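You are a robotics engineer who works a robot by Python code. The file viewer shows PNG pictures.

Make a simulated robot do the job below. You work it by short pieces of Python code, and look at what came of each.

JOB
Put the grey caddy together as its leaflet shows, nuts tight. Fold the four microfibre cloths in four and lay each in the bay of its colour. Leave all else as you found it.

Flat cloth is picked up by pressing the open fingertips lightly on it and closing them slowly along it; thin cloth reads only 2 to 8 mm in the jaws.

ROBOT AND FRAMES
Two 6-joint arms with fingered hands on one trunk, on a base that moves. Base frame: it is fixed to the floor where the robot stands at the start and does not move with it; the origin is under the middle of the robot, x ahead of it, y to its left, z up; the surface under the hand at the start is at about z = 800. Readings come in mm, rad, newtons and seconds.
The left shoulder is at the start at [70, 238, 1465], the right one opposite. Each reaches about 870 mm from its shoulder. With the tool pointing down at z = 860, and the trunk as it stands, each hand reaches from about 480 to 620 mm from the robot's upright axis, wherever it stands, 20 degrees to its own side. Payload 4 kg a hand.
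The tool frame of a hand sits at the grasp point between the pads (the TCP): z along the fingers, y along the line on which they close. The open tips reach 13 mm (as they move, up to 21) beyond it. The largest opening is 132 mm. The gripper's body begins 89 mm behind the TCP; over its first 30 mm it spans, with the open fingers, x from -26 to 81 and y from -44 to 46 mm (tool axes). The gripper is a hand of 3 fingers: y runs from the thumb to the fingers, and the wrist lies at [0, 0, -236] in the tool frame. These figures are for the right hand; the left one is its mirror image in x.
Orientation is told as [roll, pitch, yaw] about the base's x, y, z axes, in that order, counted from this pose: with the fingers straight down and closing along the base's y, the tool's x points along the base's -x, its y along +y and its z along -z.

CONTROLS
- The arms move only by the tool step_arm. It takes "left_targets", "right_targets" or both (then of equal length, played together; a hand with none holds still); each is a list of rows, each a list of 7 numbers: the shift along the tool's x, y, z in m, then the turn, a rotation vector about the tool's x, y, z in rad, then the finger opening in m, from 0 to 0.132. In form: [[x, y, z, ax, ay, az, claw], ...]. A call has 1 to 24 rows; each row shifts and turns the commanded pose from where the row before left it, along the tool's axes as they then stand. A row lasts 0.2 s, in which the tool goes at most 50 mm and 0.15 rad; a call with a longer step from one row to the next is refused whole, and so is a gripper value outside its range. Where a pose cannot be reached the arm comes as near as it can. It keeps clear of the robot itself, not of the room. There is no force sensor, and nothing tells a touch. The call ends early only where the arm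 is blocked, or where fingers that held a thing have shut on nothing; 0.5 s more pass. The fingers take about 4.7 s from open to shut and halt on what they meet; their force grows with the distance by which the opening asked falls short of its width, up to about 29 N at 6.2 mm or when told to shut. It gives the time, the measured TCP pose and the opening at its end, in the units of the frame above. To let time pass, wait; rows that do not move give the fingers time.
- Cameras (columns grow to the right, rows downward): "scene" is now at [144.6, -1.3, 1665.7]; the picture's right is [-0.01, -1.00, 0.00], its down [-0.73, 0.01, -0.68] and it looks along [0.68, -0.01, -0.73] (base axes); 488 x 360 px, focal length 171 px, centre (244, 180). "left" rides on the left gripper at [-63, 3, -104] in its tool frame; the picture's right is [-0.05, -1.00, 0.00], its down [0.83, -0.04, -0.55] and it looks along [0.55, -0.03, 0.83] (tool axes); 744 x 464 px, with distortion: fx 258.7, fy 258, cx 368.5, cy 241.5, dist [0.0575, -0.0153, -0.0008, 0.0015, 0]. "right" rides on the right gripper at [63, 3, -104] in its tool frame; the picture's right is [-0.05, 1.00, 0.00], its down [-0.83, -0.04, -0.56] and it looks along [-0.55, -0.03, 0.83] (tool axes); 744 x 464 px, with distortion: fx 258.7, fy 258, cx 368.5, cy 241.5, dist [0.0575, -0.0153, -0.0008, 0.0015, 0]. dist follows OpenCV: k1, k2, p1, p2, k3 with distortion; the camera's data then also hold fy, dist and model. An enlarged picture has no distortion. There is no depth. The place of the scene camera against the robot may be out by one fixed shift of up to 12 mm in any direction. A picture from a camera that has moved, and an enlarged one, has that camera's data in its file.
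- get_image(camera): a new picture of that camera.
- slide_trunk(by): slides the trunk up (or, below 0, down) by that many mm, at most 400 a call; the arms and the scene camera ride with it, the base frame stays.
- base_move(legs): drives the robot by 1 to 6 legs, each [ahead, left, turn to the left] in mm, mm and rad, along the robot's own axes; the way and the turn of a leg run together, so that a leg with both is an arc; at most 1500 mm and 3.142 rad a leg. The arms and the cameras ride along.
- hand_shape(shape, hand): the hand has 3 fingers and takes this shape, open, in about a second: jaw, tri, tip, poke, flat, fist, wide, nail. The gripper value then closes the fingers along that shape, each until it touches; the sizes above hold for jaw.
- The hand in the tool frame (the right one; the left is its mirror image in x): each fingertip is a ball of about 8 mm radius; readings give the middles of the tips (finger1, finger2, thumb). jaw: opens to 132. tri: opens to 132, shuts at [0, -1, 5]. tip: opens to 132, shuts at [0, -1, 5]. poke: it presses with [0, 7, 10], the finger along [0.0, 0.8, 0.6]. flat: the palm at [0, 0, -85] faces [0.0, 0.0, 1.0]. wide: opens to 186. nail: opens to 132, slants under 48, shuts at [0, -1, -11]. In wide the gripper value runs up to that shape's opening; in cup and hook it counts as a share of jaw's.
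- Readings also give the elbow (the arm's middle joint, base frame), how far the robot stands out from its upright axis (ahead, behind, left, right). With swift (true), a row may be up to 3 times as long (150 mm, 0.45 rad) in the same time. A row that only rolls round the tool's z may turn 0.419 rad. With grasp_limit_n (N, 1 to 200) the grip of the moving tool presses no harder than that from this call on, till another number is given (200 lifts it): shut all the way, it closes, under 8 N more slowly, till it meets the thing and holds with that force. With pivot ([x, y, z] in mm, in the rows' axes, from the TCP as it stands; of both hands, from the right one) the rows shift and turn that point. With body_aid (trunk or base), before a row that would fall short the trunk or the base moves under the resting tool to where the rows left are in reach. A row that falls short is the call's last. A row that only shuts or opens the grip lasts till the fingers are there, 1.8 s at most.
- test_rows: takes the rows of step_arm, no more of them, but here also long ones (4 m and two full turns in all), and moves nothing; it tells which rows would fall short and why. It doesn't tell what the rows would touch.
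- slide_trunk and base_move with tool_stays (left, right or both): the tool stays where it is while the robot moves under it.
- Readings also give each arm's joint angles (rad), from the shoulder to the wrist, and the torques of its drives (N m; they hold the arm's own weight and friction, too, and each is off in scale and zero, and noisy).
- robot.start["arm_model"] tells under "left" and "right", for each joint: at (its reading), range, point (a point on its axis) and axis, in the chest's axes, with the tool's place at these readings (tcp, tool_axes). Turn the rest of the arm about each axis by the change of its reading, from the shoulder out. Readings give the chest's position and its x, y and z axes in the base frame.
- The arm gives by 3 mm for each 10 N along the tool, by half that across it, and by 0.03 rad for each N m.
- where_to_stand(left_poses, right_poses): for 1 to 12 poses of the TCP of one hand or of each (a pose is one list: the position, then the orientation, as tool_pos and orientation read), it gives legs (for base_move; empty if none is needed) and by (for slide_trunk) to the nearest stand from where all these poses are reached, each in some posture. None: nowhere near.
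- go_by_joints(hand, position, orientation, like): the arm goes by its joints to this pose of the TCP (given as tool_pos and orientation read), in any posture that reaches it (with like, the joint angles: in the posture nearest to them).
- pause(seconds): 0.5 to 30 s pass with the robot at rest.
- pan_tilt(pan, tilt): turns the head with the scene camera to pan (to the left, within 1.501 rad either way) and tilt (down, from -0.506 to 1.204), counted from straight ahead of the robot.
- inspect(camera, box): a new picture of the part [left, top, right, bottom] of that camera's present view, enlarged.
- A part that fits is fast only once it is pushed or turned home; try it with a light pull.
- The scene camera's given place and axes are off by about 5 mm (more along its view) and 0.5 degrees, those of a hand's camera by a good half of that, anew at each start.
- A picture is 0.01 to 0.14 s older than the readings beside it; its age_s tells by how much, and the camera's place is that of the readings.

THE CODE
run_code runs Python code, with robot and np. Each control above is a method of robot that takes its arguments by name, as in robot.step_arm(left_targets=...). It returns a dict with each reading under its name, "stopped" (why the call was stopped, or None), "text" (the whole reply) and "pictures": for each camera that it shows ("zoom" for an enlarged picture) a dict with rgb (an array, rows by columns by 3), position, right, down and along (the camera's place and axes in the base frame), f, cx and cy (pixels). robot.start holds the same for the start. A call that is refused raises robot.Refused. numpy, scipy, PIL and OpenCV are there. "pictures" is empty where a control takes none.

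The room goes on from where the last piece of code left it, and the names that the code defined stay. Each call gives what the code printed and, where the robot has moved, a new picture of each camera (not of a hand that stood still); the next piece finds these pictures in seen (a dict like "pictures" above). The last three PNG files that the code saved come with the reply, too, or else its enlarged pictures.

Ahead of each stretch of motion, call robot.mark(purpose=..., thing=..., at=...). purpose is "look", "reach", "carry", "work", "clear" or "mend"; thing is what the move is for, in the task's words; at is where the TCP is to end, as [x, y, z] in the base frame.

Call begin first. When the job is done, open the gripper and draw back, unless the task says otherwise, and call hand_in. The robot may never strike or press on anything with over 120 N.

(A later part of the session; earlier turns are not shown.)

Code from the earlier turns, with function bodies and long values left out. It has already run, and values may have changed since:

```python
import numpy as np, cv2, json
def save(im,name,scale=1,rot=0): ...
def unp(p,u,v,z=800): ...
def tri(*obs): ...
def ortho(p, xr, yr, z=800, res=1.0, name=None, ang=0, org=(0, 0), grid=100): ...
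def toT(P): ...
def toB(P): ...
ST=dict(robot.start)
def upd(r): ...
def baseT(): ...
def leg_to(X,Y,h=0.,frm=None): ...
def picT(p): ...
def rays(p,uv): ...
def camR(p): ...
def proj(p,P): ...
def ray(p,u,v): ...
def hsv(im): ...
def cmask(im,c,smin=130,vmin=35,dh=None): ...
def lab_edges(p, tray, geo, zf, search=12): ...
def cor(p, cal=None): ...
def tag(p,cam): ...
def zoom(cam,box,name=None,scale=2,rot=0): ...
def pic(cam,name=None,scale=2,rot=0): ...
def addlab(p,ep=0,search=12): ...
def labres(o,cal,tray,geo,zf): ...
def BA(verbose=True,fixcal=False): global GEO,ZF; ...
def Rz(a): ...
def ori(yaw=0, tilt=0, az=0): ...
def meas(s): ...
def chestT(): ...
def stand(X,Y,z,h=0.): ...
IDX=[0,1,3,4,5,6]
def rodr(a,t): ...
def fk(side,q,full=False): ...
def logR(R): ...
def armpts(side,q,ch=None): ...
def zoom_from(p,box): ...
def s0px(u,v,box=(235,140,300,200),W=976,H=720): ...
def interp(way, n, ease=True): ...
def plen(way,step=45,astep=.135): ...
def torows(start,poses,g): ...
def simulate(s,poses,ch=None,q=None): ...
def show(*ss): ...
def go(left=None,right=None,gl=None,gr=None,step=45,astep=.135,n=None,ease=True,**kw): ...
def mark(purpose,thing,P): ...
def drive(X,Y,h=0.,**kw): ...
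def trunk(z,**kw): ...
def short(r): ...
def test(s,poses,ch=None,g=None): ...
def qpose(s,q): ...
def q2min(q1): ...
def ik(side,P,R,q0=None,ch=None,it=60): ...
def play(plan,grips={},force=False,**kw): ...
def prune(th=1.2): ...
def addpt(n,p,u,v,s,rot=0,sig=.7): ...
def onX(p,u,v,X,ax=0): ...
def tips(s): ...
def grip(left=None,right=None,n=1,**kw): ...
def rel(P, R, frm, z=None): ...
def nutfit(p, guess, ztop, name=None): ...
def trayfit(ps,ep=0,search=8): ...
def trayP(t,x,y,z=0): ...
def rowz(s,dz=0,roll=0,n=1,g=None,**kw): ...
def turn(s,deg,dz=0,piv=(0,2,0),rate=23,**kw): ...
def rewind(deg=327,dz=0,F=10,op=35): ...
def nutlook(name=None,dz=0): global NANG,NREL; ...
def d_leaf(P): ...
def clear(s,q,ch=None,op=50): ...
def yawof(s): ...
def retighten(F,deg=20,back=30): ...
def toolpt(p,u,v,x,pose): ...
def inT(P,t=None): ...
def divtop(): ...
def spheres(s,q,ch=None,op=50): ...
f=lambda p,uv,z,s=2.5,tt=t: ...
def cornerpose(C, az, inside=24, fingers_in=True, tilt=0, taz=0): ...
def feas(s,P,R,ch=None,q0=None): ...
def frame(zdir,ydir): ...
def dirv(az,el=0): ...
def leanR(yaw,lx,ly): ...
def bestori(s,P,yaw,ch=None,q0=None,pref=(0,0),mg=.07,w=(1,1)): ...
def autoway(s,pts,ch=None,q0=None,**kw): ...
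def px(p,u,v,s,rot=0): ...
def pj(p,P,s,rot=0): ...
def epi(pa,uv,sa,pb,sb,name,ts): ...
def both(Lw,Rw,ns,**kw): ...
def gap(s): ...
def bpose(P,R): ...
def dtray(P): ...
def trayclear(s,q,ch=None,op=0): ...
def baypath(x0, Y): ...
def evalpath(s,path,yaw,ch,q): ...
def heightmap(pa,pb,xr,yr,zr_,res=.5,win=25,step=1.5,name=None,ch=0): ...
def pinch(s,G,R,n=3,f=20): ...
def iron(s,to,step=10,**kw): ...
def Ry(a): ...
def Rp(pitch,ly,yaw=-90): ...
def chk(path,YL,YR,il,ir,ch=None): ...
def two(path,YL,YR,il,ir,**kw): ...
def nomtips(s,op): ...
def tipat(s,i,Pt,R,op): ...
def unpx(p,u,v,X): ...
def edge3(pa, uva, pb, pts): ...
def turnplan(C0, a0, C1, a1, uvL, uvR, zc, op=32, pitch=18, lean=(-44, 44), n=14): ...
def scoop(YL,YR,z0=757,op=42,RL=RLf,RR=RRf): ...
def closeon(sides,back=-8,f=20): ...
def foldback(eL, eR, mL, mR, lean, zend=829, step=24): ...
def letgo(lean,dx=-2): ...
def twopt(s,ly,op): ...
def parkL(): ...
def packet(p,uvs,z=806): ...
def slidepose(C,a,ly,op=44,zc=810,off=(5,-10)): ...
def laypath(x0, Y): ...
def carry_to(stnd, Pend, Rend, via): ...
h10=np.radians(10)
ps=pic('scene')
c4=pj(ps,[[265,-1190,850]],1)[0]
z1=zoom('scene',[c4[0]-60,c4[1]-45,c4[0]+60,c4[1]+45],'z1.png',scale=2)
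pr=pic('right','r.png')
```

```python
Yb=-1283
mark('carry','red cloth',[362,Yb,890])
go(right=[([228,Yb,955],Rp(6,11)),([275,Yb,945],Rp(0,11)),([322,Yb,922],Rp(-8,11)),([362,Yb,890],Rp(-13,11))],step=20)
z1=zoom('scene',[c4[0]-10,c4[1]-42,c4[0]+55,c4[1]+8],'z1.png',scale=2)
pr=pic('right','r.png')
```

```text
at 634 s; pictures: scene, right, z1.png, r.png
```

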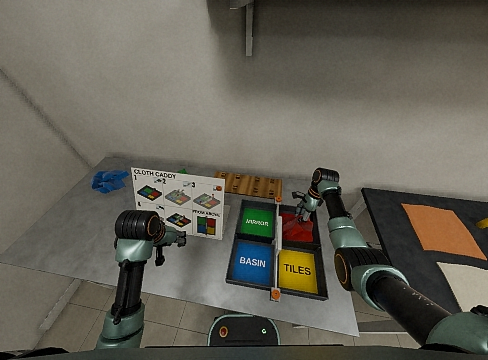

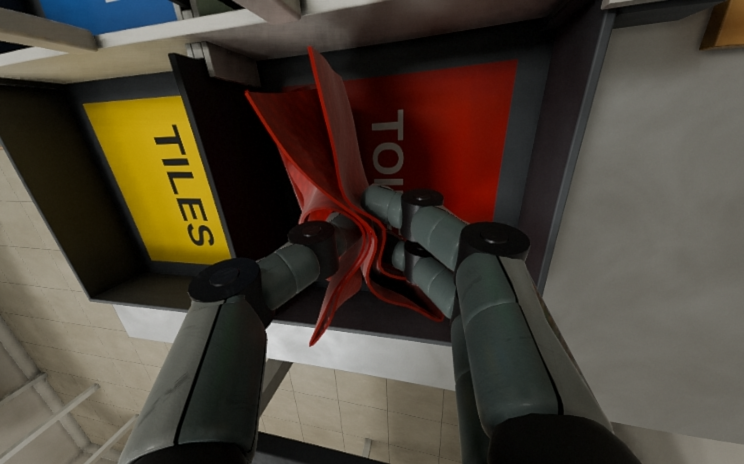

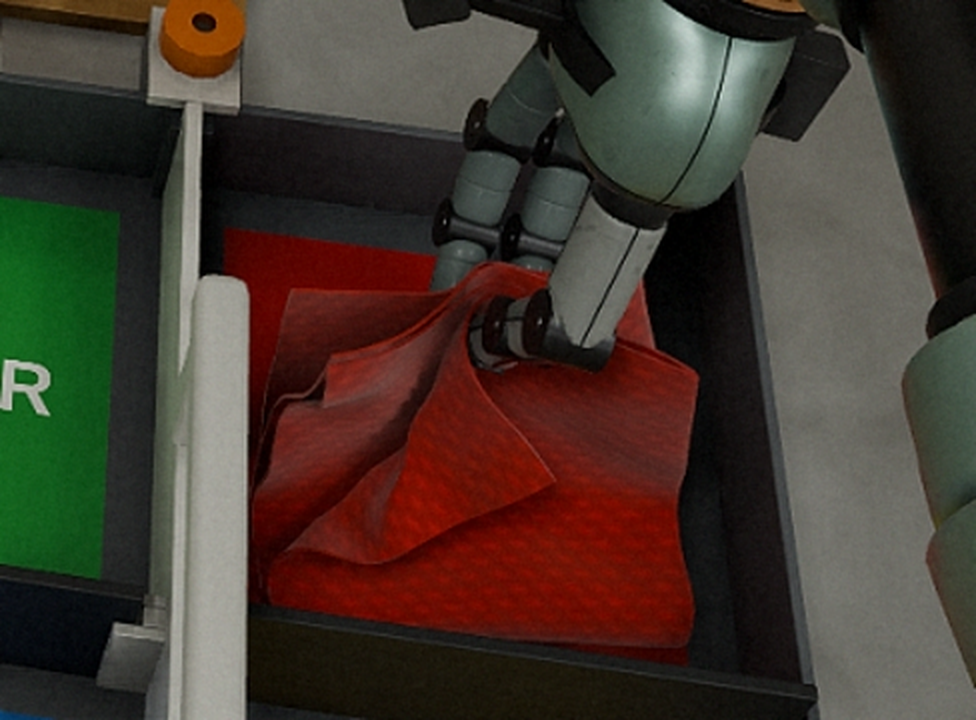

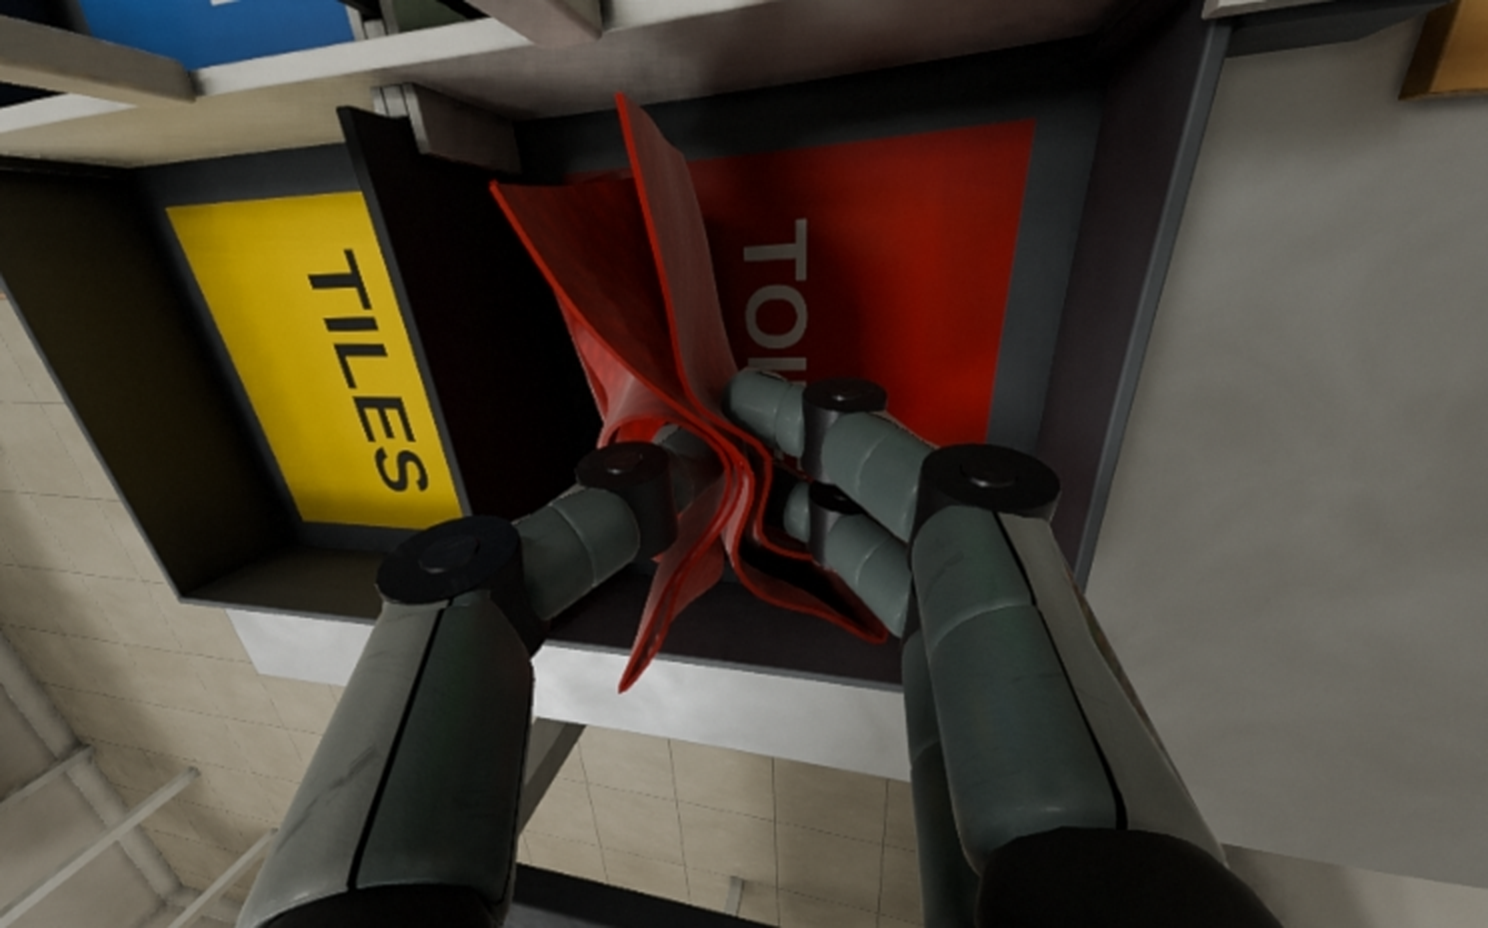

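```python
print(unp(*px(z1,690,645,2),808),unp(*px(z1,270,600,2),808))
mark('carry','red cloth',[388,Yb,836])
go(right=[([377,Yb,862],Rp(-14,11)),([388,Yb,838],Rp(-12,11))],step=12)
print(trayclear('right',ST['right_joint angles'],None,10))
z1=zoom('scene',[c4[0]-10,c4[1]-42,c4[0]+55,c4[1]+8],'z1.png',scale=2)
pr=pic('right','r.png')
```

```text
[  300.6 -1359.4   808. ] [  293.6 -1226.4   808. ]
(12, 'farwall', 'finger')
at 636 s; pictures: scene, right, z1.png, r.png
```

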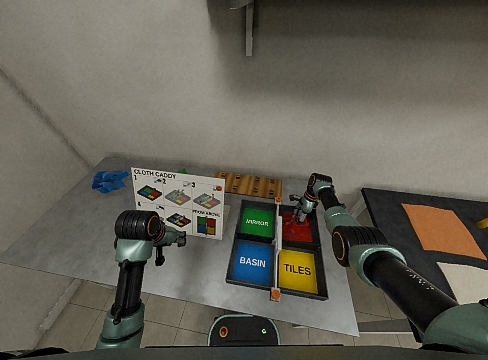

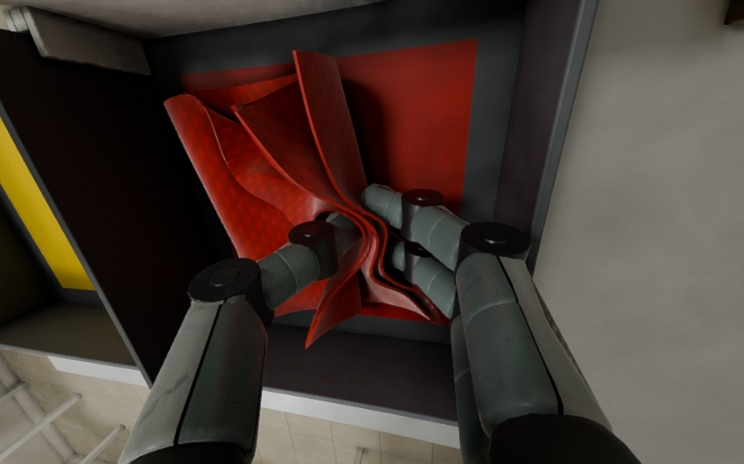

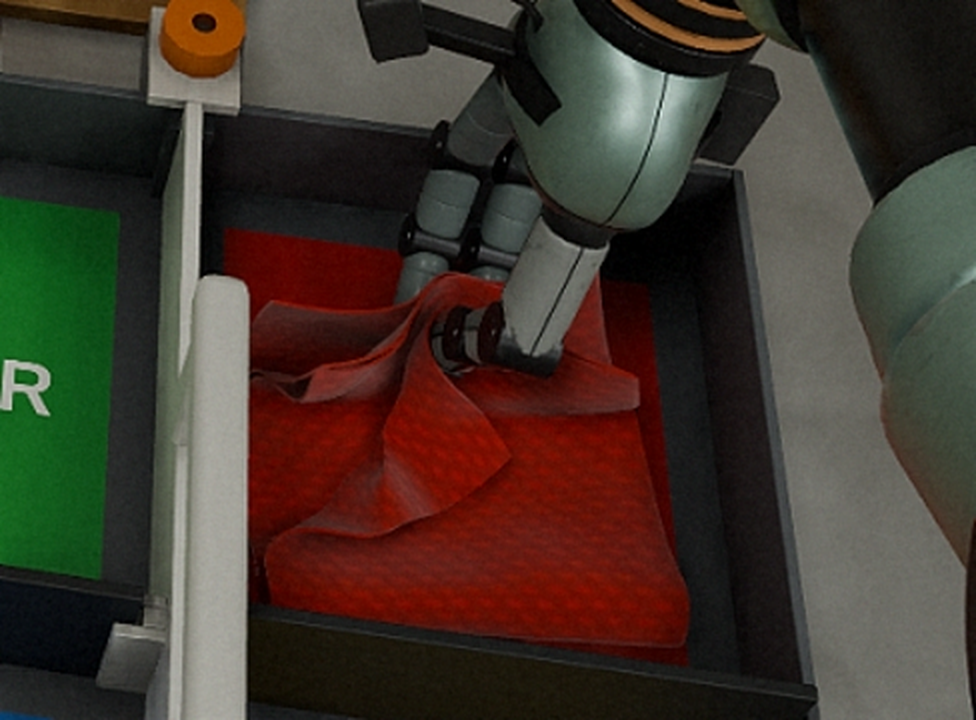

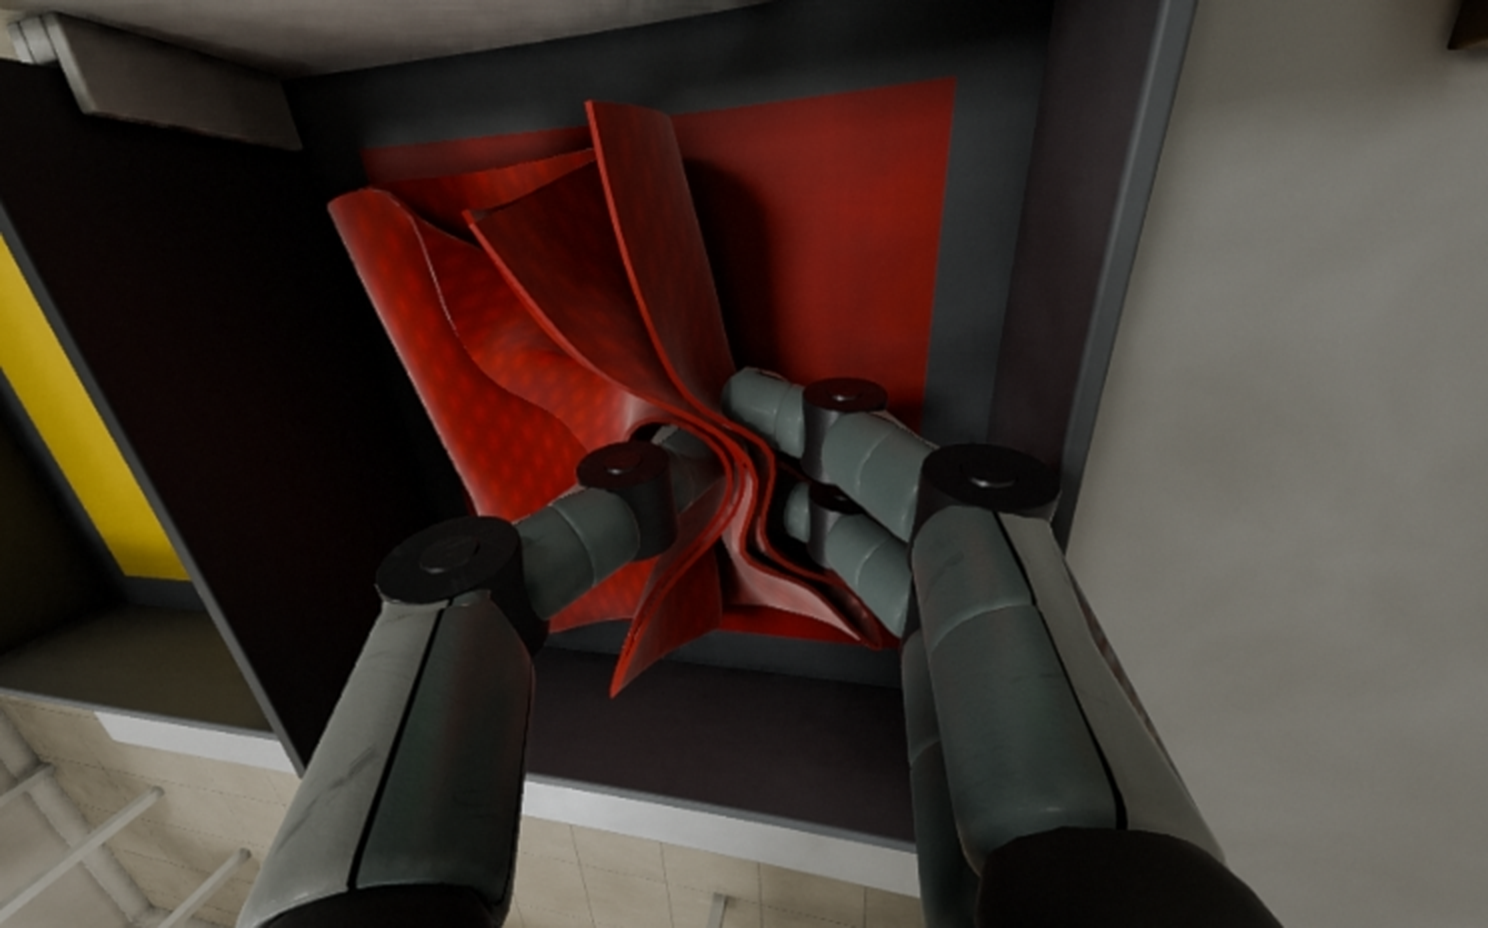

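```python
q=None
for P,p,l in[((365,Yb,885),-10,6),((325,Yb,925),-5,0),((305,Yb,940),-3,-6),((305,Yb,940),5,-10)]:
    m,q=feas('right',P,Rp(p,l),None,q);print(P,p,l,round(m,2),trayclear('right',q,None,0))
```

```text
(365, -1283, 885) -10 6 0.25 (62, 'handle', 'cam')
(325, -1283, 925) -5 0 0.08 (64, 'divider', 'finger')
(305, -1283, 940) -3 -6 0.03 (63, 'handle', 'finger')
(305, -1283, 940) 5 -10 0.04 (63, 'handle', 'finger')
at 636 s; pictures: none, as the robot has not moved
```

```python
mark('mend','red cloth',[308,Yb+8,938])
go(right=[([368,Yb,880],Rp(-10,7)),([330,Yb+4,922],Rp(-4,0)),([308,Yb+4,938],Rp(2,-6))],step=24)
show('right')
z1=zoom('scene',[c4[0]-10,c4[1]-42,c4[0]+55,c4[1]+8],'z1.png',scale=2)
pr=pic('right','r.png')
```

```text
right [  307.6 -1278.    938.8] rpy [  2.2  -5.8 -90.4] grip 2.5 q [0.2, -0.08, 1.73, -0.19, -1.9, 0.12]
at 638 s; pictures: scene, right, z1.png, r.png
```

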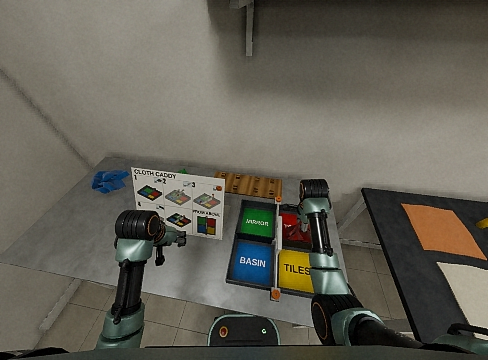

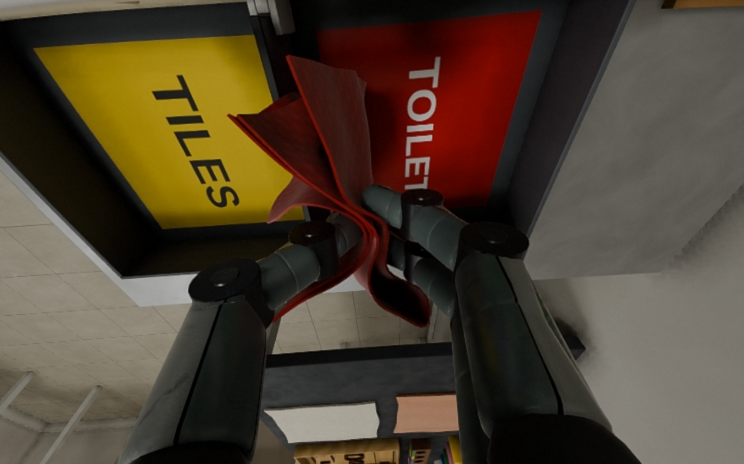

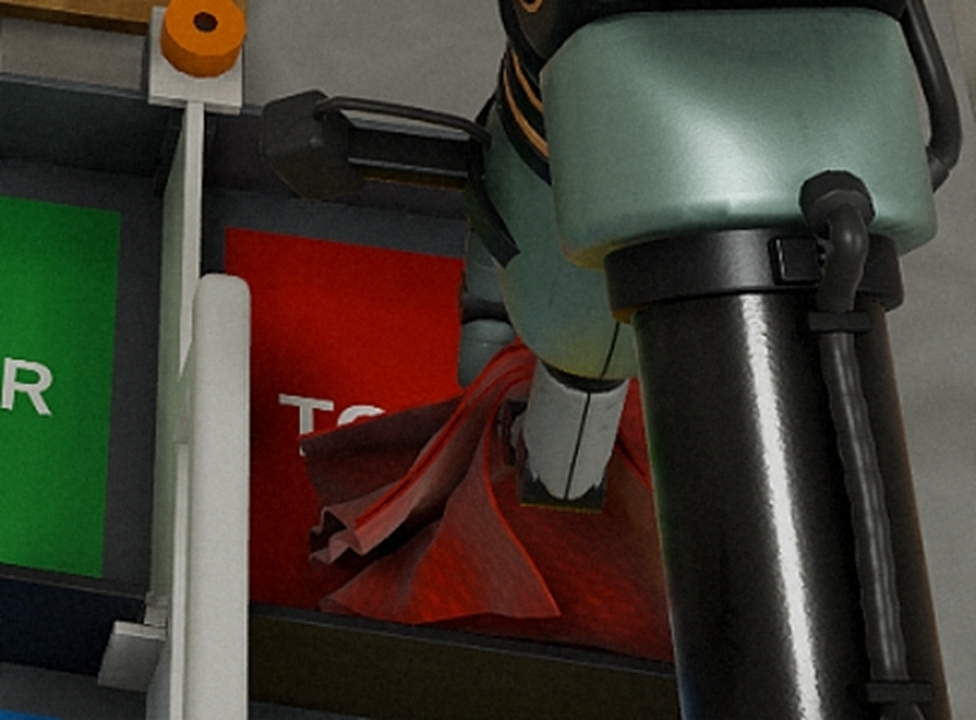

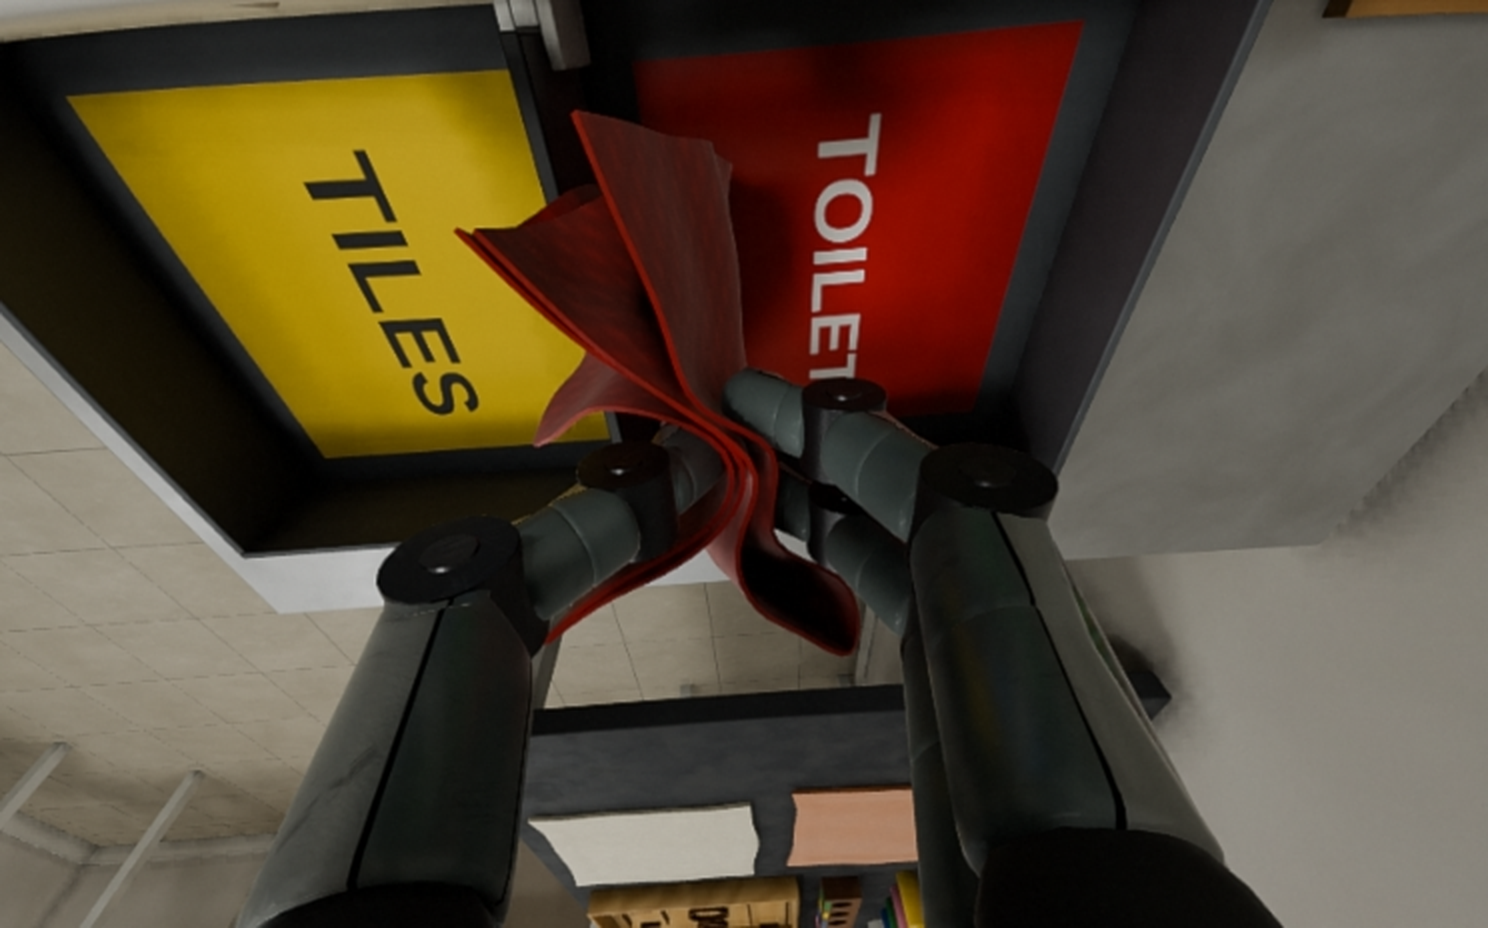

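```python
q=None
W=[((360,-1274,945),12,6),((402,-1274,938),18,11),((396,-1274,912),24,11),((368,-1276,884),26,11)]
for P,p,l in W+[((345,-1288,858),20,11),((333,-1292,842),14,11)]:
    m,q=feas('right',P,Rp(p,l),None,q);print(P,p,l,round(m,2),trayclear('right',q,None,0))
mark('mend','red cloth',W[-1][0])
go(right=[(P,Rp(p,l)) for P,p,l in W[:2]],step=24)
z0=zoom('right',[150,0,600,400],'z0.png',scale=2)
go(right=[(P,Rp(p,l)) for P,p,l in W[2:]],step=14)
z1=zoom('scene',[c4[0]-10,c4[1]-42,c4[0]+55,c4[1]+8],'z1.png',scale=2)
pr=pic('right','r.png')
```

```text
(360, -1274, 945) 12 6 0.24 (63, 'handle', 'finger')
(402, -1274, 938) 18 11 0.3 (78, 'handle', 'finger')
(396, -1274, 912) 24 11 0.29 (62, 'farwall', 'finger')
(368, -1276, 884) 26 11 0.28 (41, 'handle', 'cam')
(345, -1288, 858) 20 11 0.31 (20, 'divider', 'finger')
(333, -1292, 842) 14 11 0.32 (7, 'divider', 'finger')
at 642 s; pictures: scene, right, z0.png, z1.png, r.png
```

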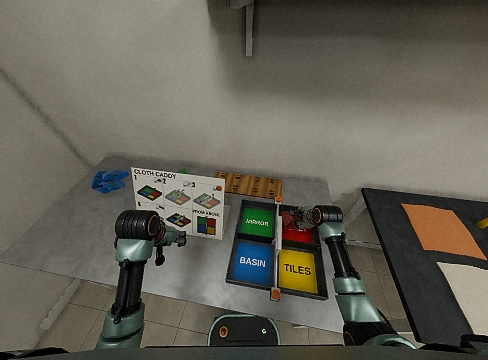

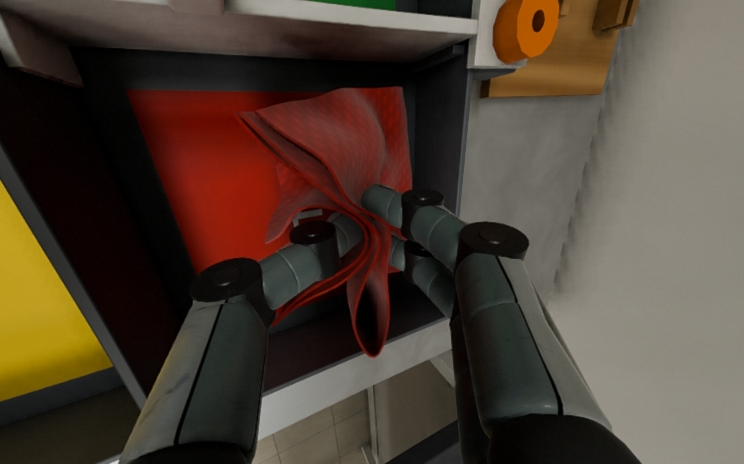

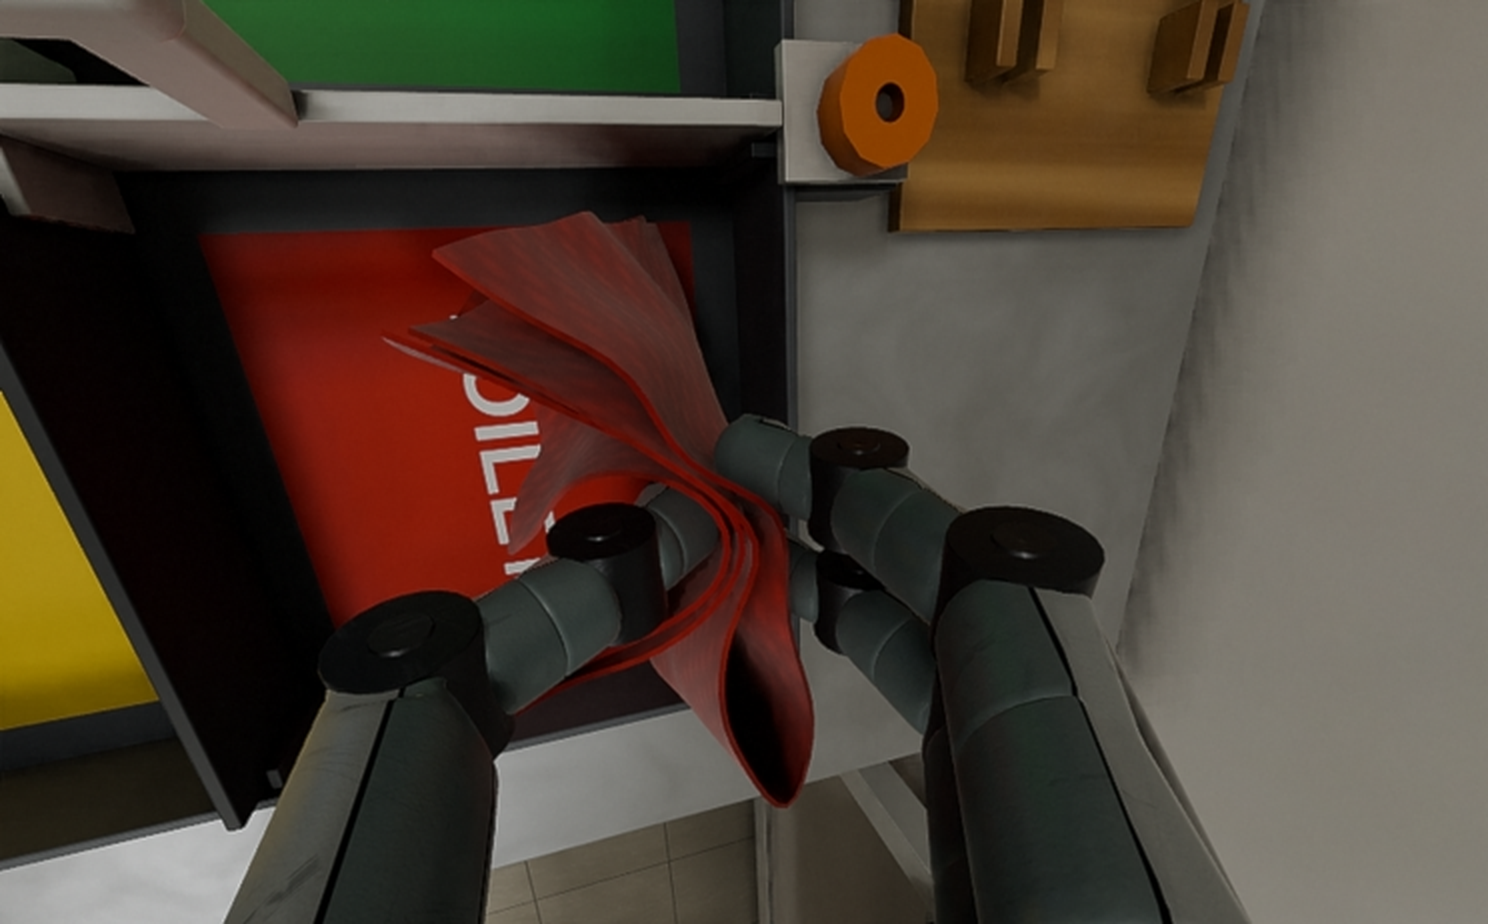

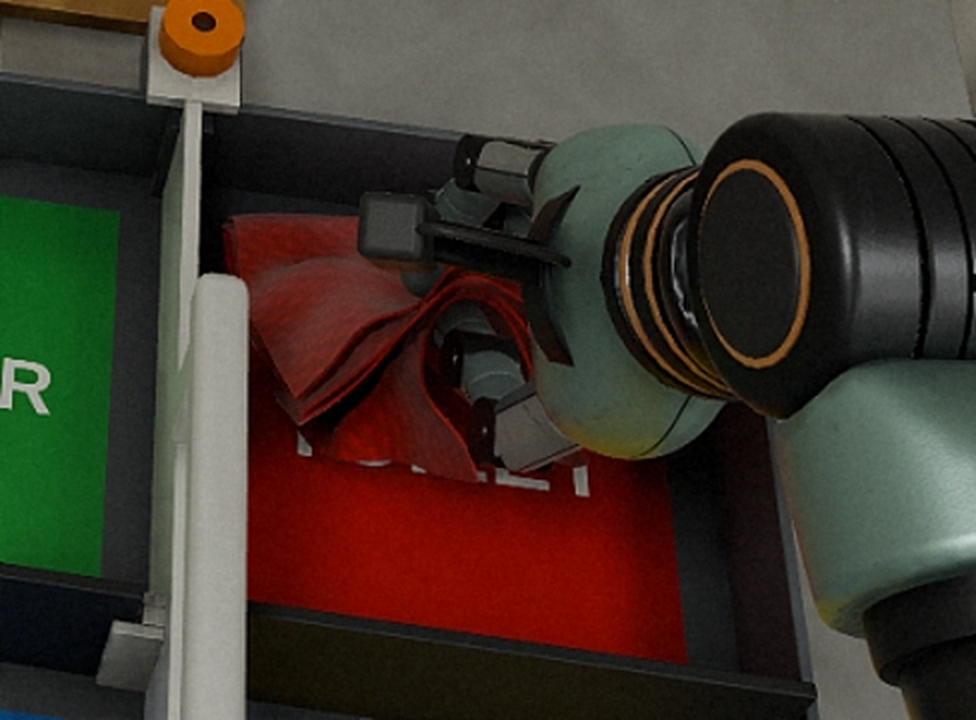

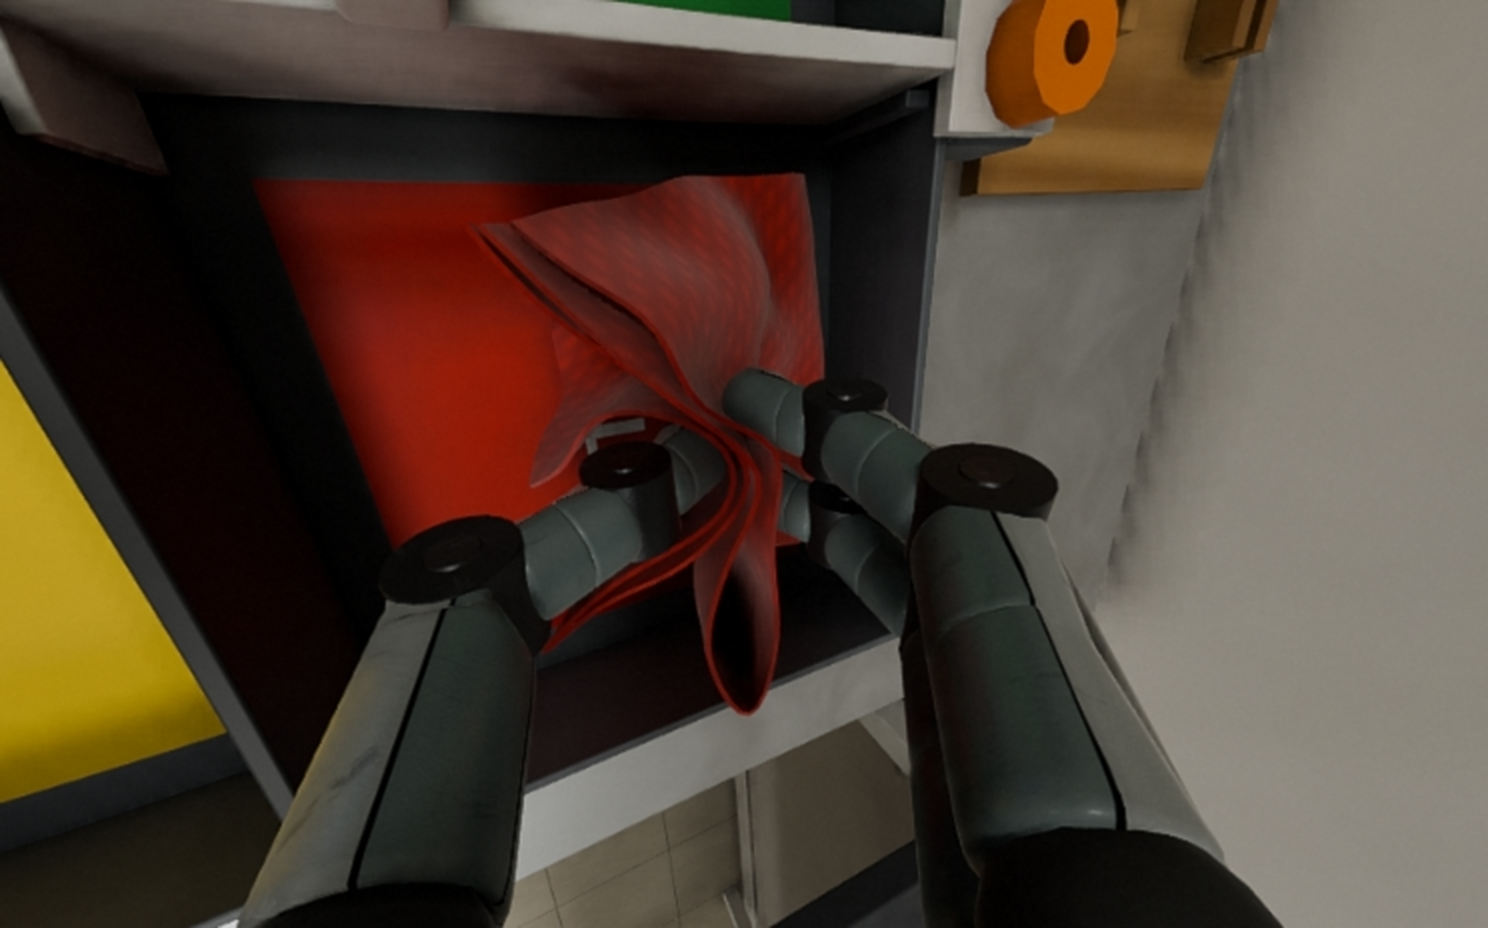

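```python
P0=meas('right')[0];print(P0)
for nm,a,b_ in[('tip',(532,484),(480,482)),('knee',(556,328),(305,455)),('p23',(472,228),(300,424)),('p1',(511,223),(297,398)),('botL',(804,174),(232,215))]:
    X,e=tri(px(pr,*a,2),px(z1,*b_,2));print(nm,np.round(X,1),e)
```

```text
[  368.1 -1275.1   883.6]
tip [  327.1 -1285.9   843.7] [0.5, 0.5]
knee [  346.3 -1243.7   805.5] [5.8, 5.8]
p23 [  326.7 -1225.4   865.4] [0.2, 0.2]
p1 [  333.7 -1224.4   868.4] [0.3, 0.3]
botL [  427.5 -1209.1   821.3] [0.2, 0.2]
at 642 s; pictures: none, as the robot has not moved
```

```python
ch=stand(-440,-655,1400,0.);q=None
LP=[((0,-830,990),-135,14),((36,-800,960),-180,22),((36,-803,915),-180,33),((36,-835,878),-180,45),((36,-868,848),-180,52),((36,-880,834),-180,55)]
q=feas('right',[-58,-877,995],Rz(np.radians(-10))@Rp(10,11),ch)[1]
for P,y,l in LP:
    m,q=feas('right',P,leanR(y,0,l),ch,q);print(P,round(m,2),trayclear('right',q,ch,0),clear('right',q,ch,0))
```

```text
(0, -830, 990) -0.25 (205, 'leftwall', 'finger') leaflet 268 (finger) wall 622 (cam)
(36, -800, 960) 0.1 (191, 'leftwall', 'finger') leaflet 227 (cam) wall 576 (cam)
(36, -803, 915) 0.27 (153, 'leftwall', 'finger') leaflet 200 (cam) wall 576 (cam)
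(36, -835, 878) 0.41 (95, 'leftwall', 'finger') leaflet 175 (cam) wall 576 (cam)
(36, -868, 848) 0.47 (44, 'leftwall', 'finger') leaflet 157 (cam) wall 576 (cam)
(36, -880, 834) 0.49 (27, 'leftwall', 'finger') leaflet 149 (cam) wall 576 (cam)
at 642 s; pictures: none, as the robot has not moved
```

```python
mark('mend','red cloth',[36,-800,965])
go(right=[([382,-1280,925],Rp(18,11)),([365,-1284,995],Rp(10,12)),([260,-1284,1000],Rp(10,14))],step=36)
frm=baseT();legs=[]
for w in[(-430,-1100,h10),(-440,-655,0.)]: legs.append(leg_to(*w,frm=frm));frm=w
upd(robot.base_move(legs=legs));print(baseT());show('right')
go(right=[([25,-840,990],leanR(-135,4,22)),([36,-800,960],leanR(-180,0,25))])
ps=pic('scene');c=pj(ps,[[36,-830,850]],1)[0]
z1=zoom('scene',[c[0]-45,c[1]-34,c[0]+45,c[1]+34],'z1.png',scale=2)
print(unp(*px(z1,100,500,2),800))
```

```text
[-440.9 -644.2   -0. ]
right [ -15.3 -886.4  999.7] rpy [ 10.4  13.6 -97.7] grip 0.0 q [-0.03, 0.29, 2.15, 0.51, -1.84, 0.4]
[  -0.9 -662.4  800. ]
at 652 s; pictures: scene, right, left, z1.png
```

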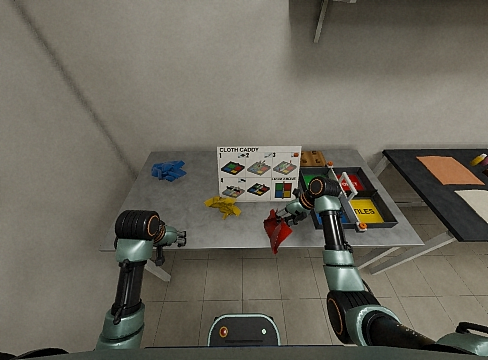

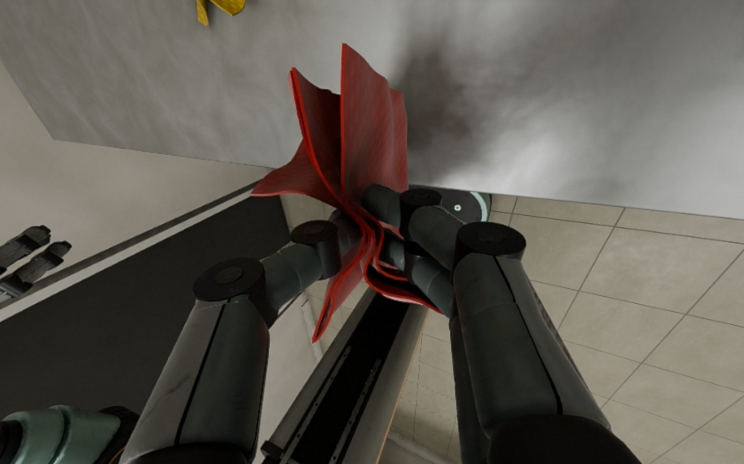

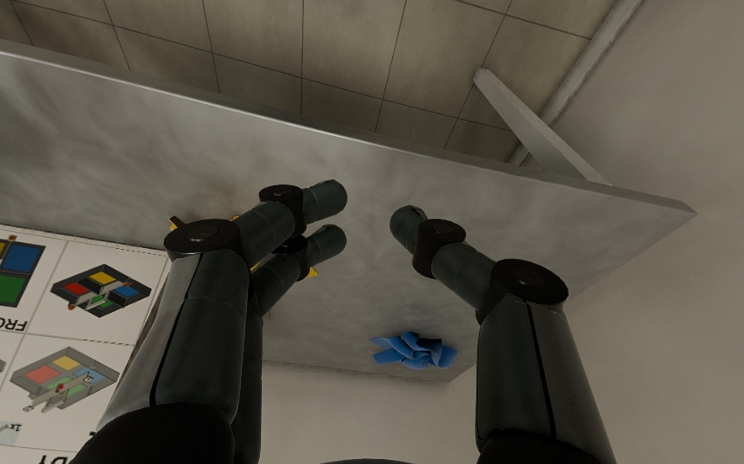

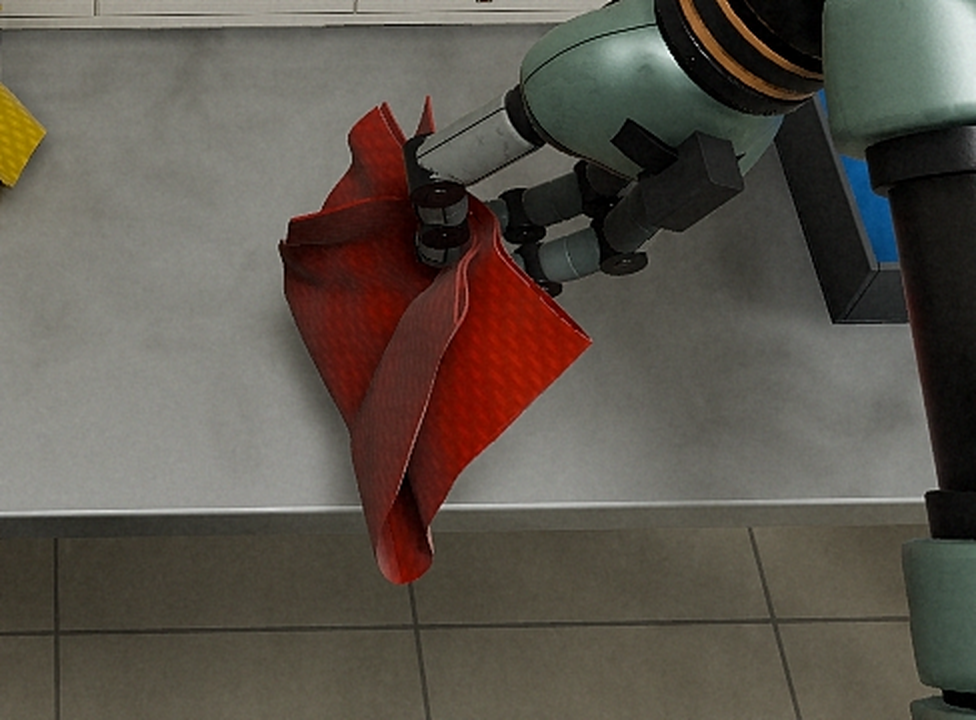

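```python
print(unp(*px(z1,100,514,2),799),unp(*px(z1,850,499,2),799))
mark('mend','red cloth',[40,-805,925])
go(right=[([40,-802,928],leanR(-180,0,50))],step=20)
z1=zoom('scene',[c[0]-45,c[1]-34,c[0]+45,c[1]+34],'z1.png',scale=2)
pr=pic('right','r.png')
```

```text
[  -6.5 -662.2  799. ] [  -5.2 -987.7  799. ]
at 654 s; pictures: scene, right, z1.png, r.png
```

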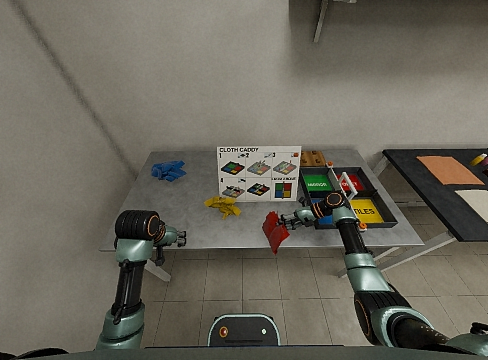

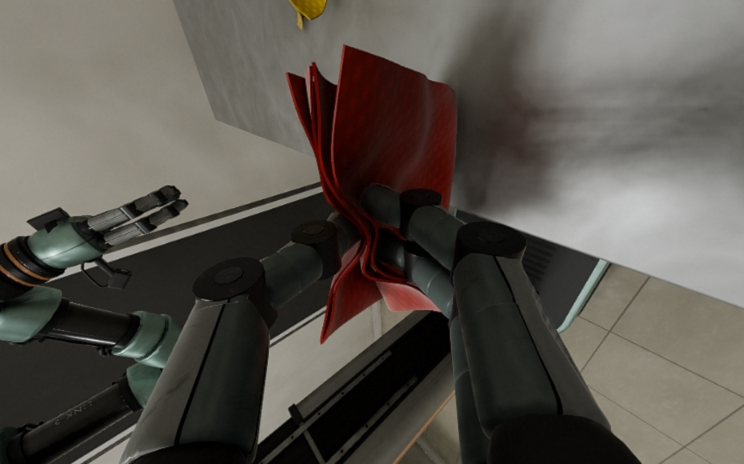

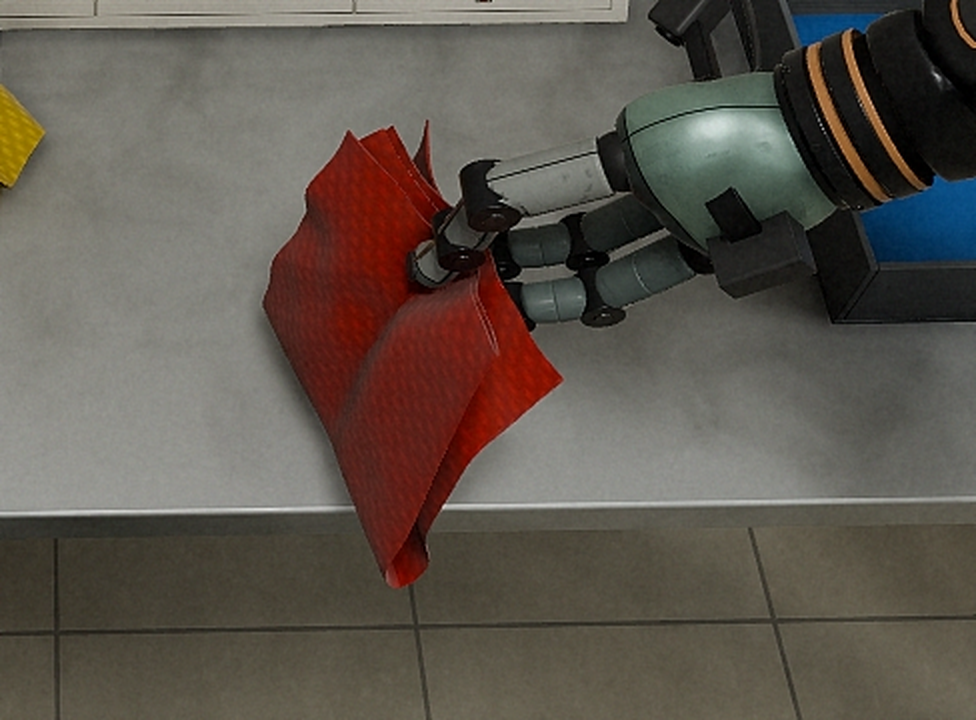

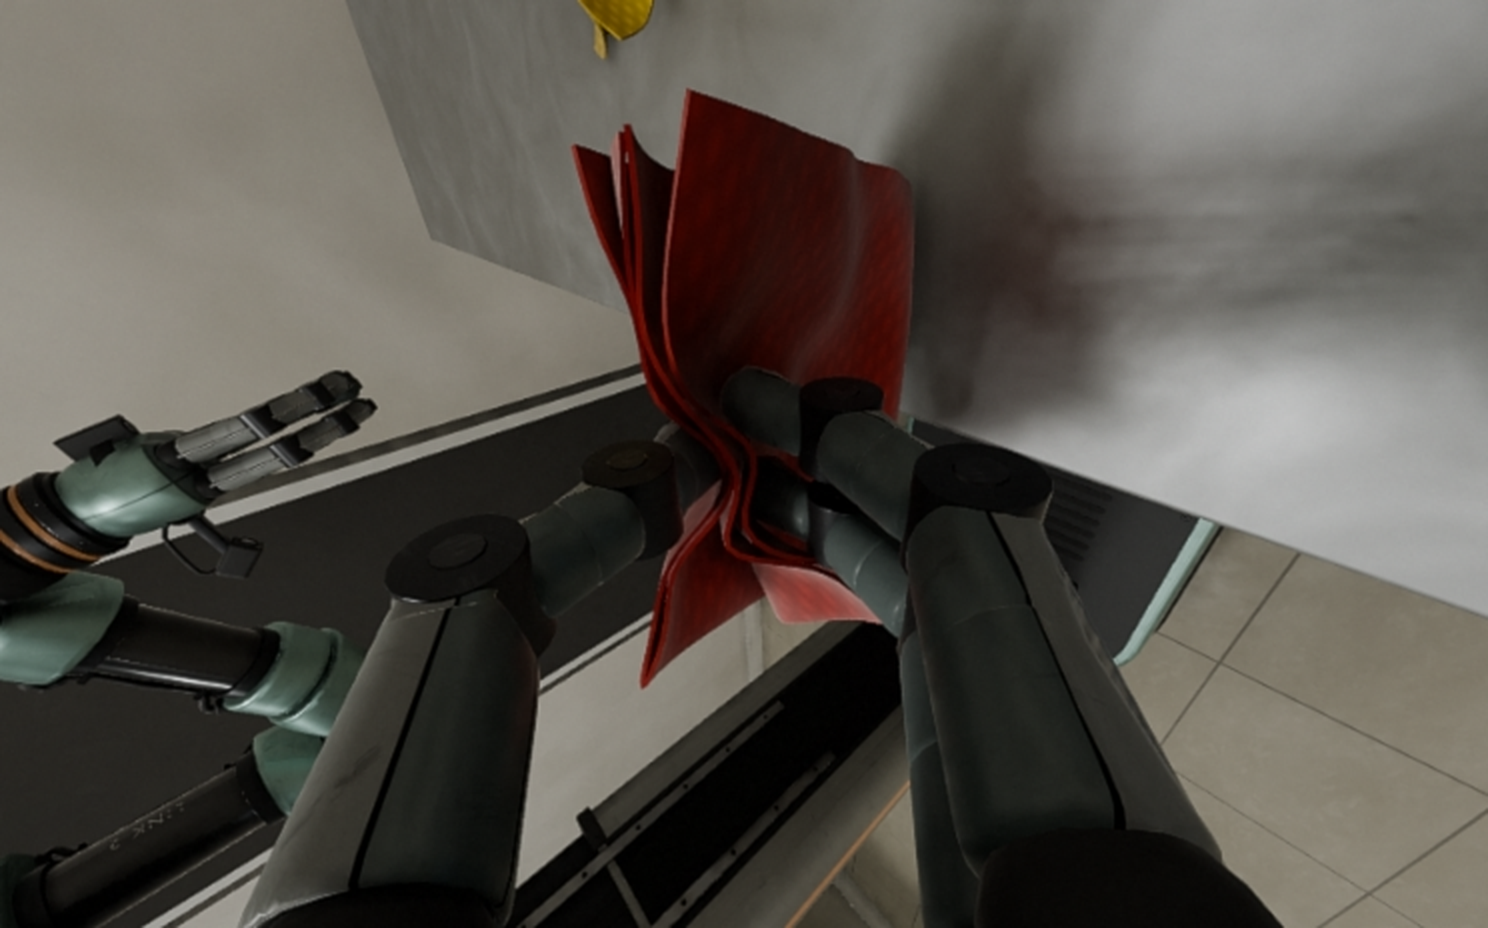

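```python
show('right')
def Rq(p,ly): return Ry(-p)@leanR(-270,0,ly)
def Rt(az,t): return ori(az-270,t,az)   # thumb side up, tips toward azimuth az
q=None
for P,R in [((60,-815,935),Rt(65,48)),((75,-830,935),Rt(35,48)),((80,-840,930),Rt(12,50)),((60,-840,895),Rt(12,55)),((20,-840,850),Rt(12,65)),((-15,-840,815),Rt(12,80)),((-20,-890,808),Rt(42,82)),((0,-880,900),Rt(42,55)),((20,-880,1010),Rt(42,25)),((20,-880,1010),Rt(42,5))]:
    m,q=feas('right',P,R,None,q);print(P,round(m,2),np.round(np.array(q)[IDX],2))
```

```text
right [  40.5 -803.   928.5] rpy [ -49.7    0.2 -179.9] grip 0.0 q [0.21, 0.24, 1.39, 1.1, -1.63, 1.56]
(60, -815, 935) 0.43 [ 0.   0.3  1.6  1.  -1.3  1.9]
(75, -830, 935) 0.33 [-0.1  0.2  1.8  0.7 -1.   2.5]
(80, -840, 930) 0.13 [-0.2 -0.   1.9  0.2 -0.8  2.8]
(60, -840, 895) 0.14 [-0.3 -0.   1.8  0.3 -0.6  2.7]
(20, -840, 850) 0.16 [-0.4 -0.   1.6  1.2 -0.2  1.8]
(-15, -840, 815) 0.11 [-0.4  0.   1.2  2.8 -0.6  0.3]
(-20, -890, 808) 0.46 [-0.1  0.3  0.8  2.3 -1.1  0.7]
(0, -880, 900) 0.53 [-0.4  0.5  1.8  1.3 -0.7  2. ]
(20, -880, 1010) 0.31 [ 0.   0.3  2.1  0.6 -1.7  2.6]
(20, -880, 1010) -0.36 [ 0.2  0.   1.9  0.1 -2.   2.5]
at 654 s; pictures: none, as the robot has not moved
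```

```python
mark('mend','red cloth',[-16,-850,818])
go(right=[([58,-822,932],Rt(60,50)),([74,-845,928],Rt(22,50))],step=24)
z0=zoom('scene',[c[0]-40,c[1]-34,c[0]+50,c[1]+34],'z0.png',scale=2)
go(right=[([72,-850,910],Rt(20,54)),([48,-850,888],Rt(20,60)),([8,-850,860],Rt(20,68)),([-18,-850,832],Rt(20,76))],step=16,astep=.07)
z1=zoom('scene',[c[0]-40,c[1]-34,c[0]+50,c[1]+34],'z1.png',scale=2)
pr=pic('right','r.png')
```

```text
at 659 s; pictures: scene, right, z0.png, z1.png, r.png
```

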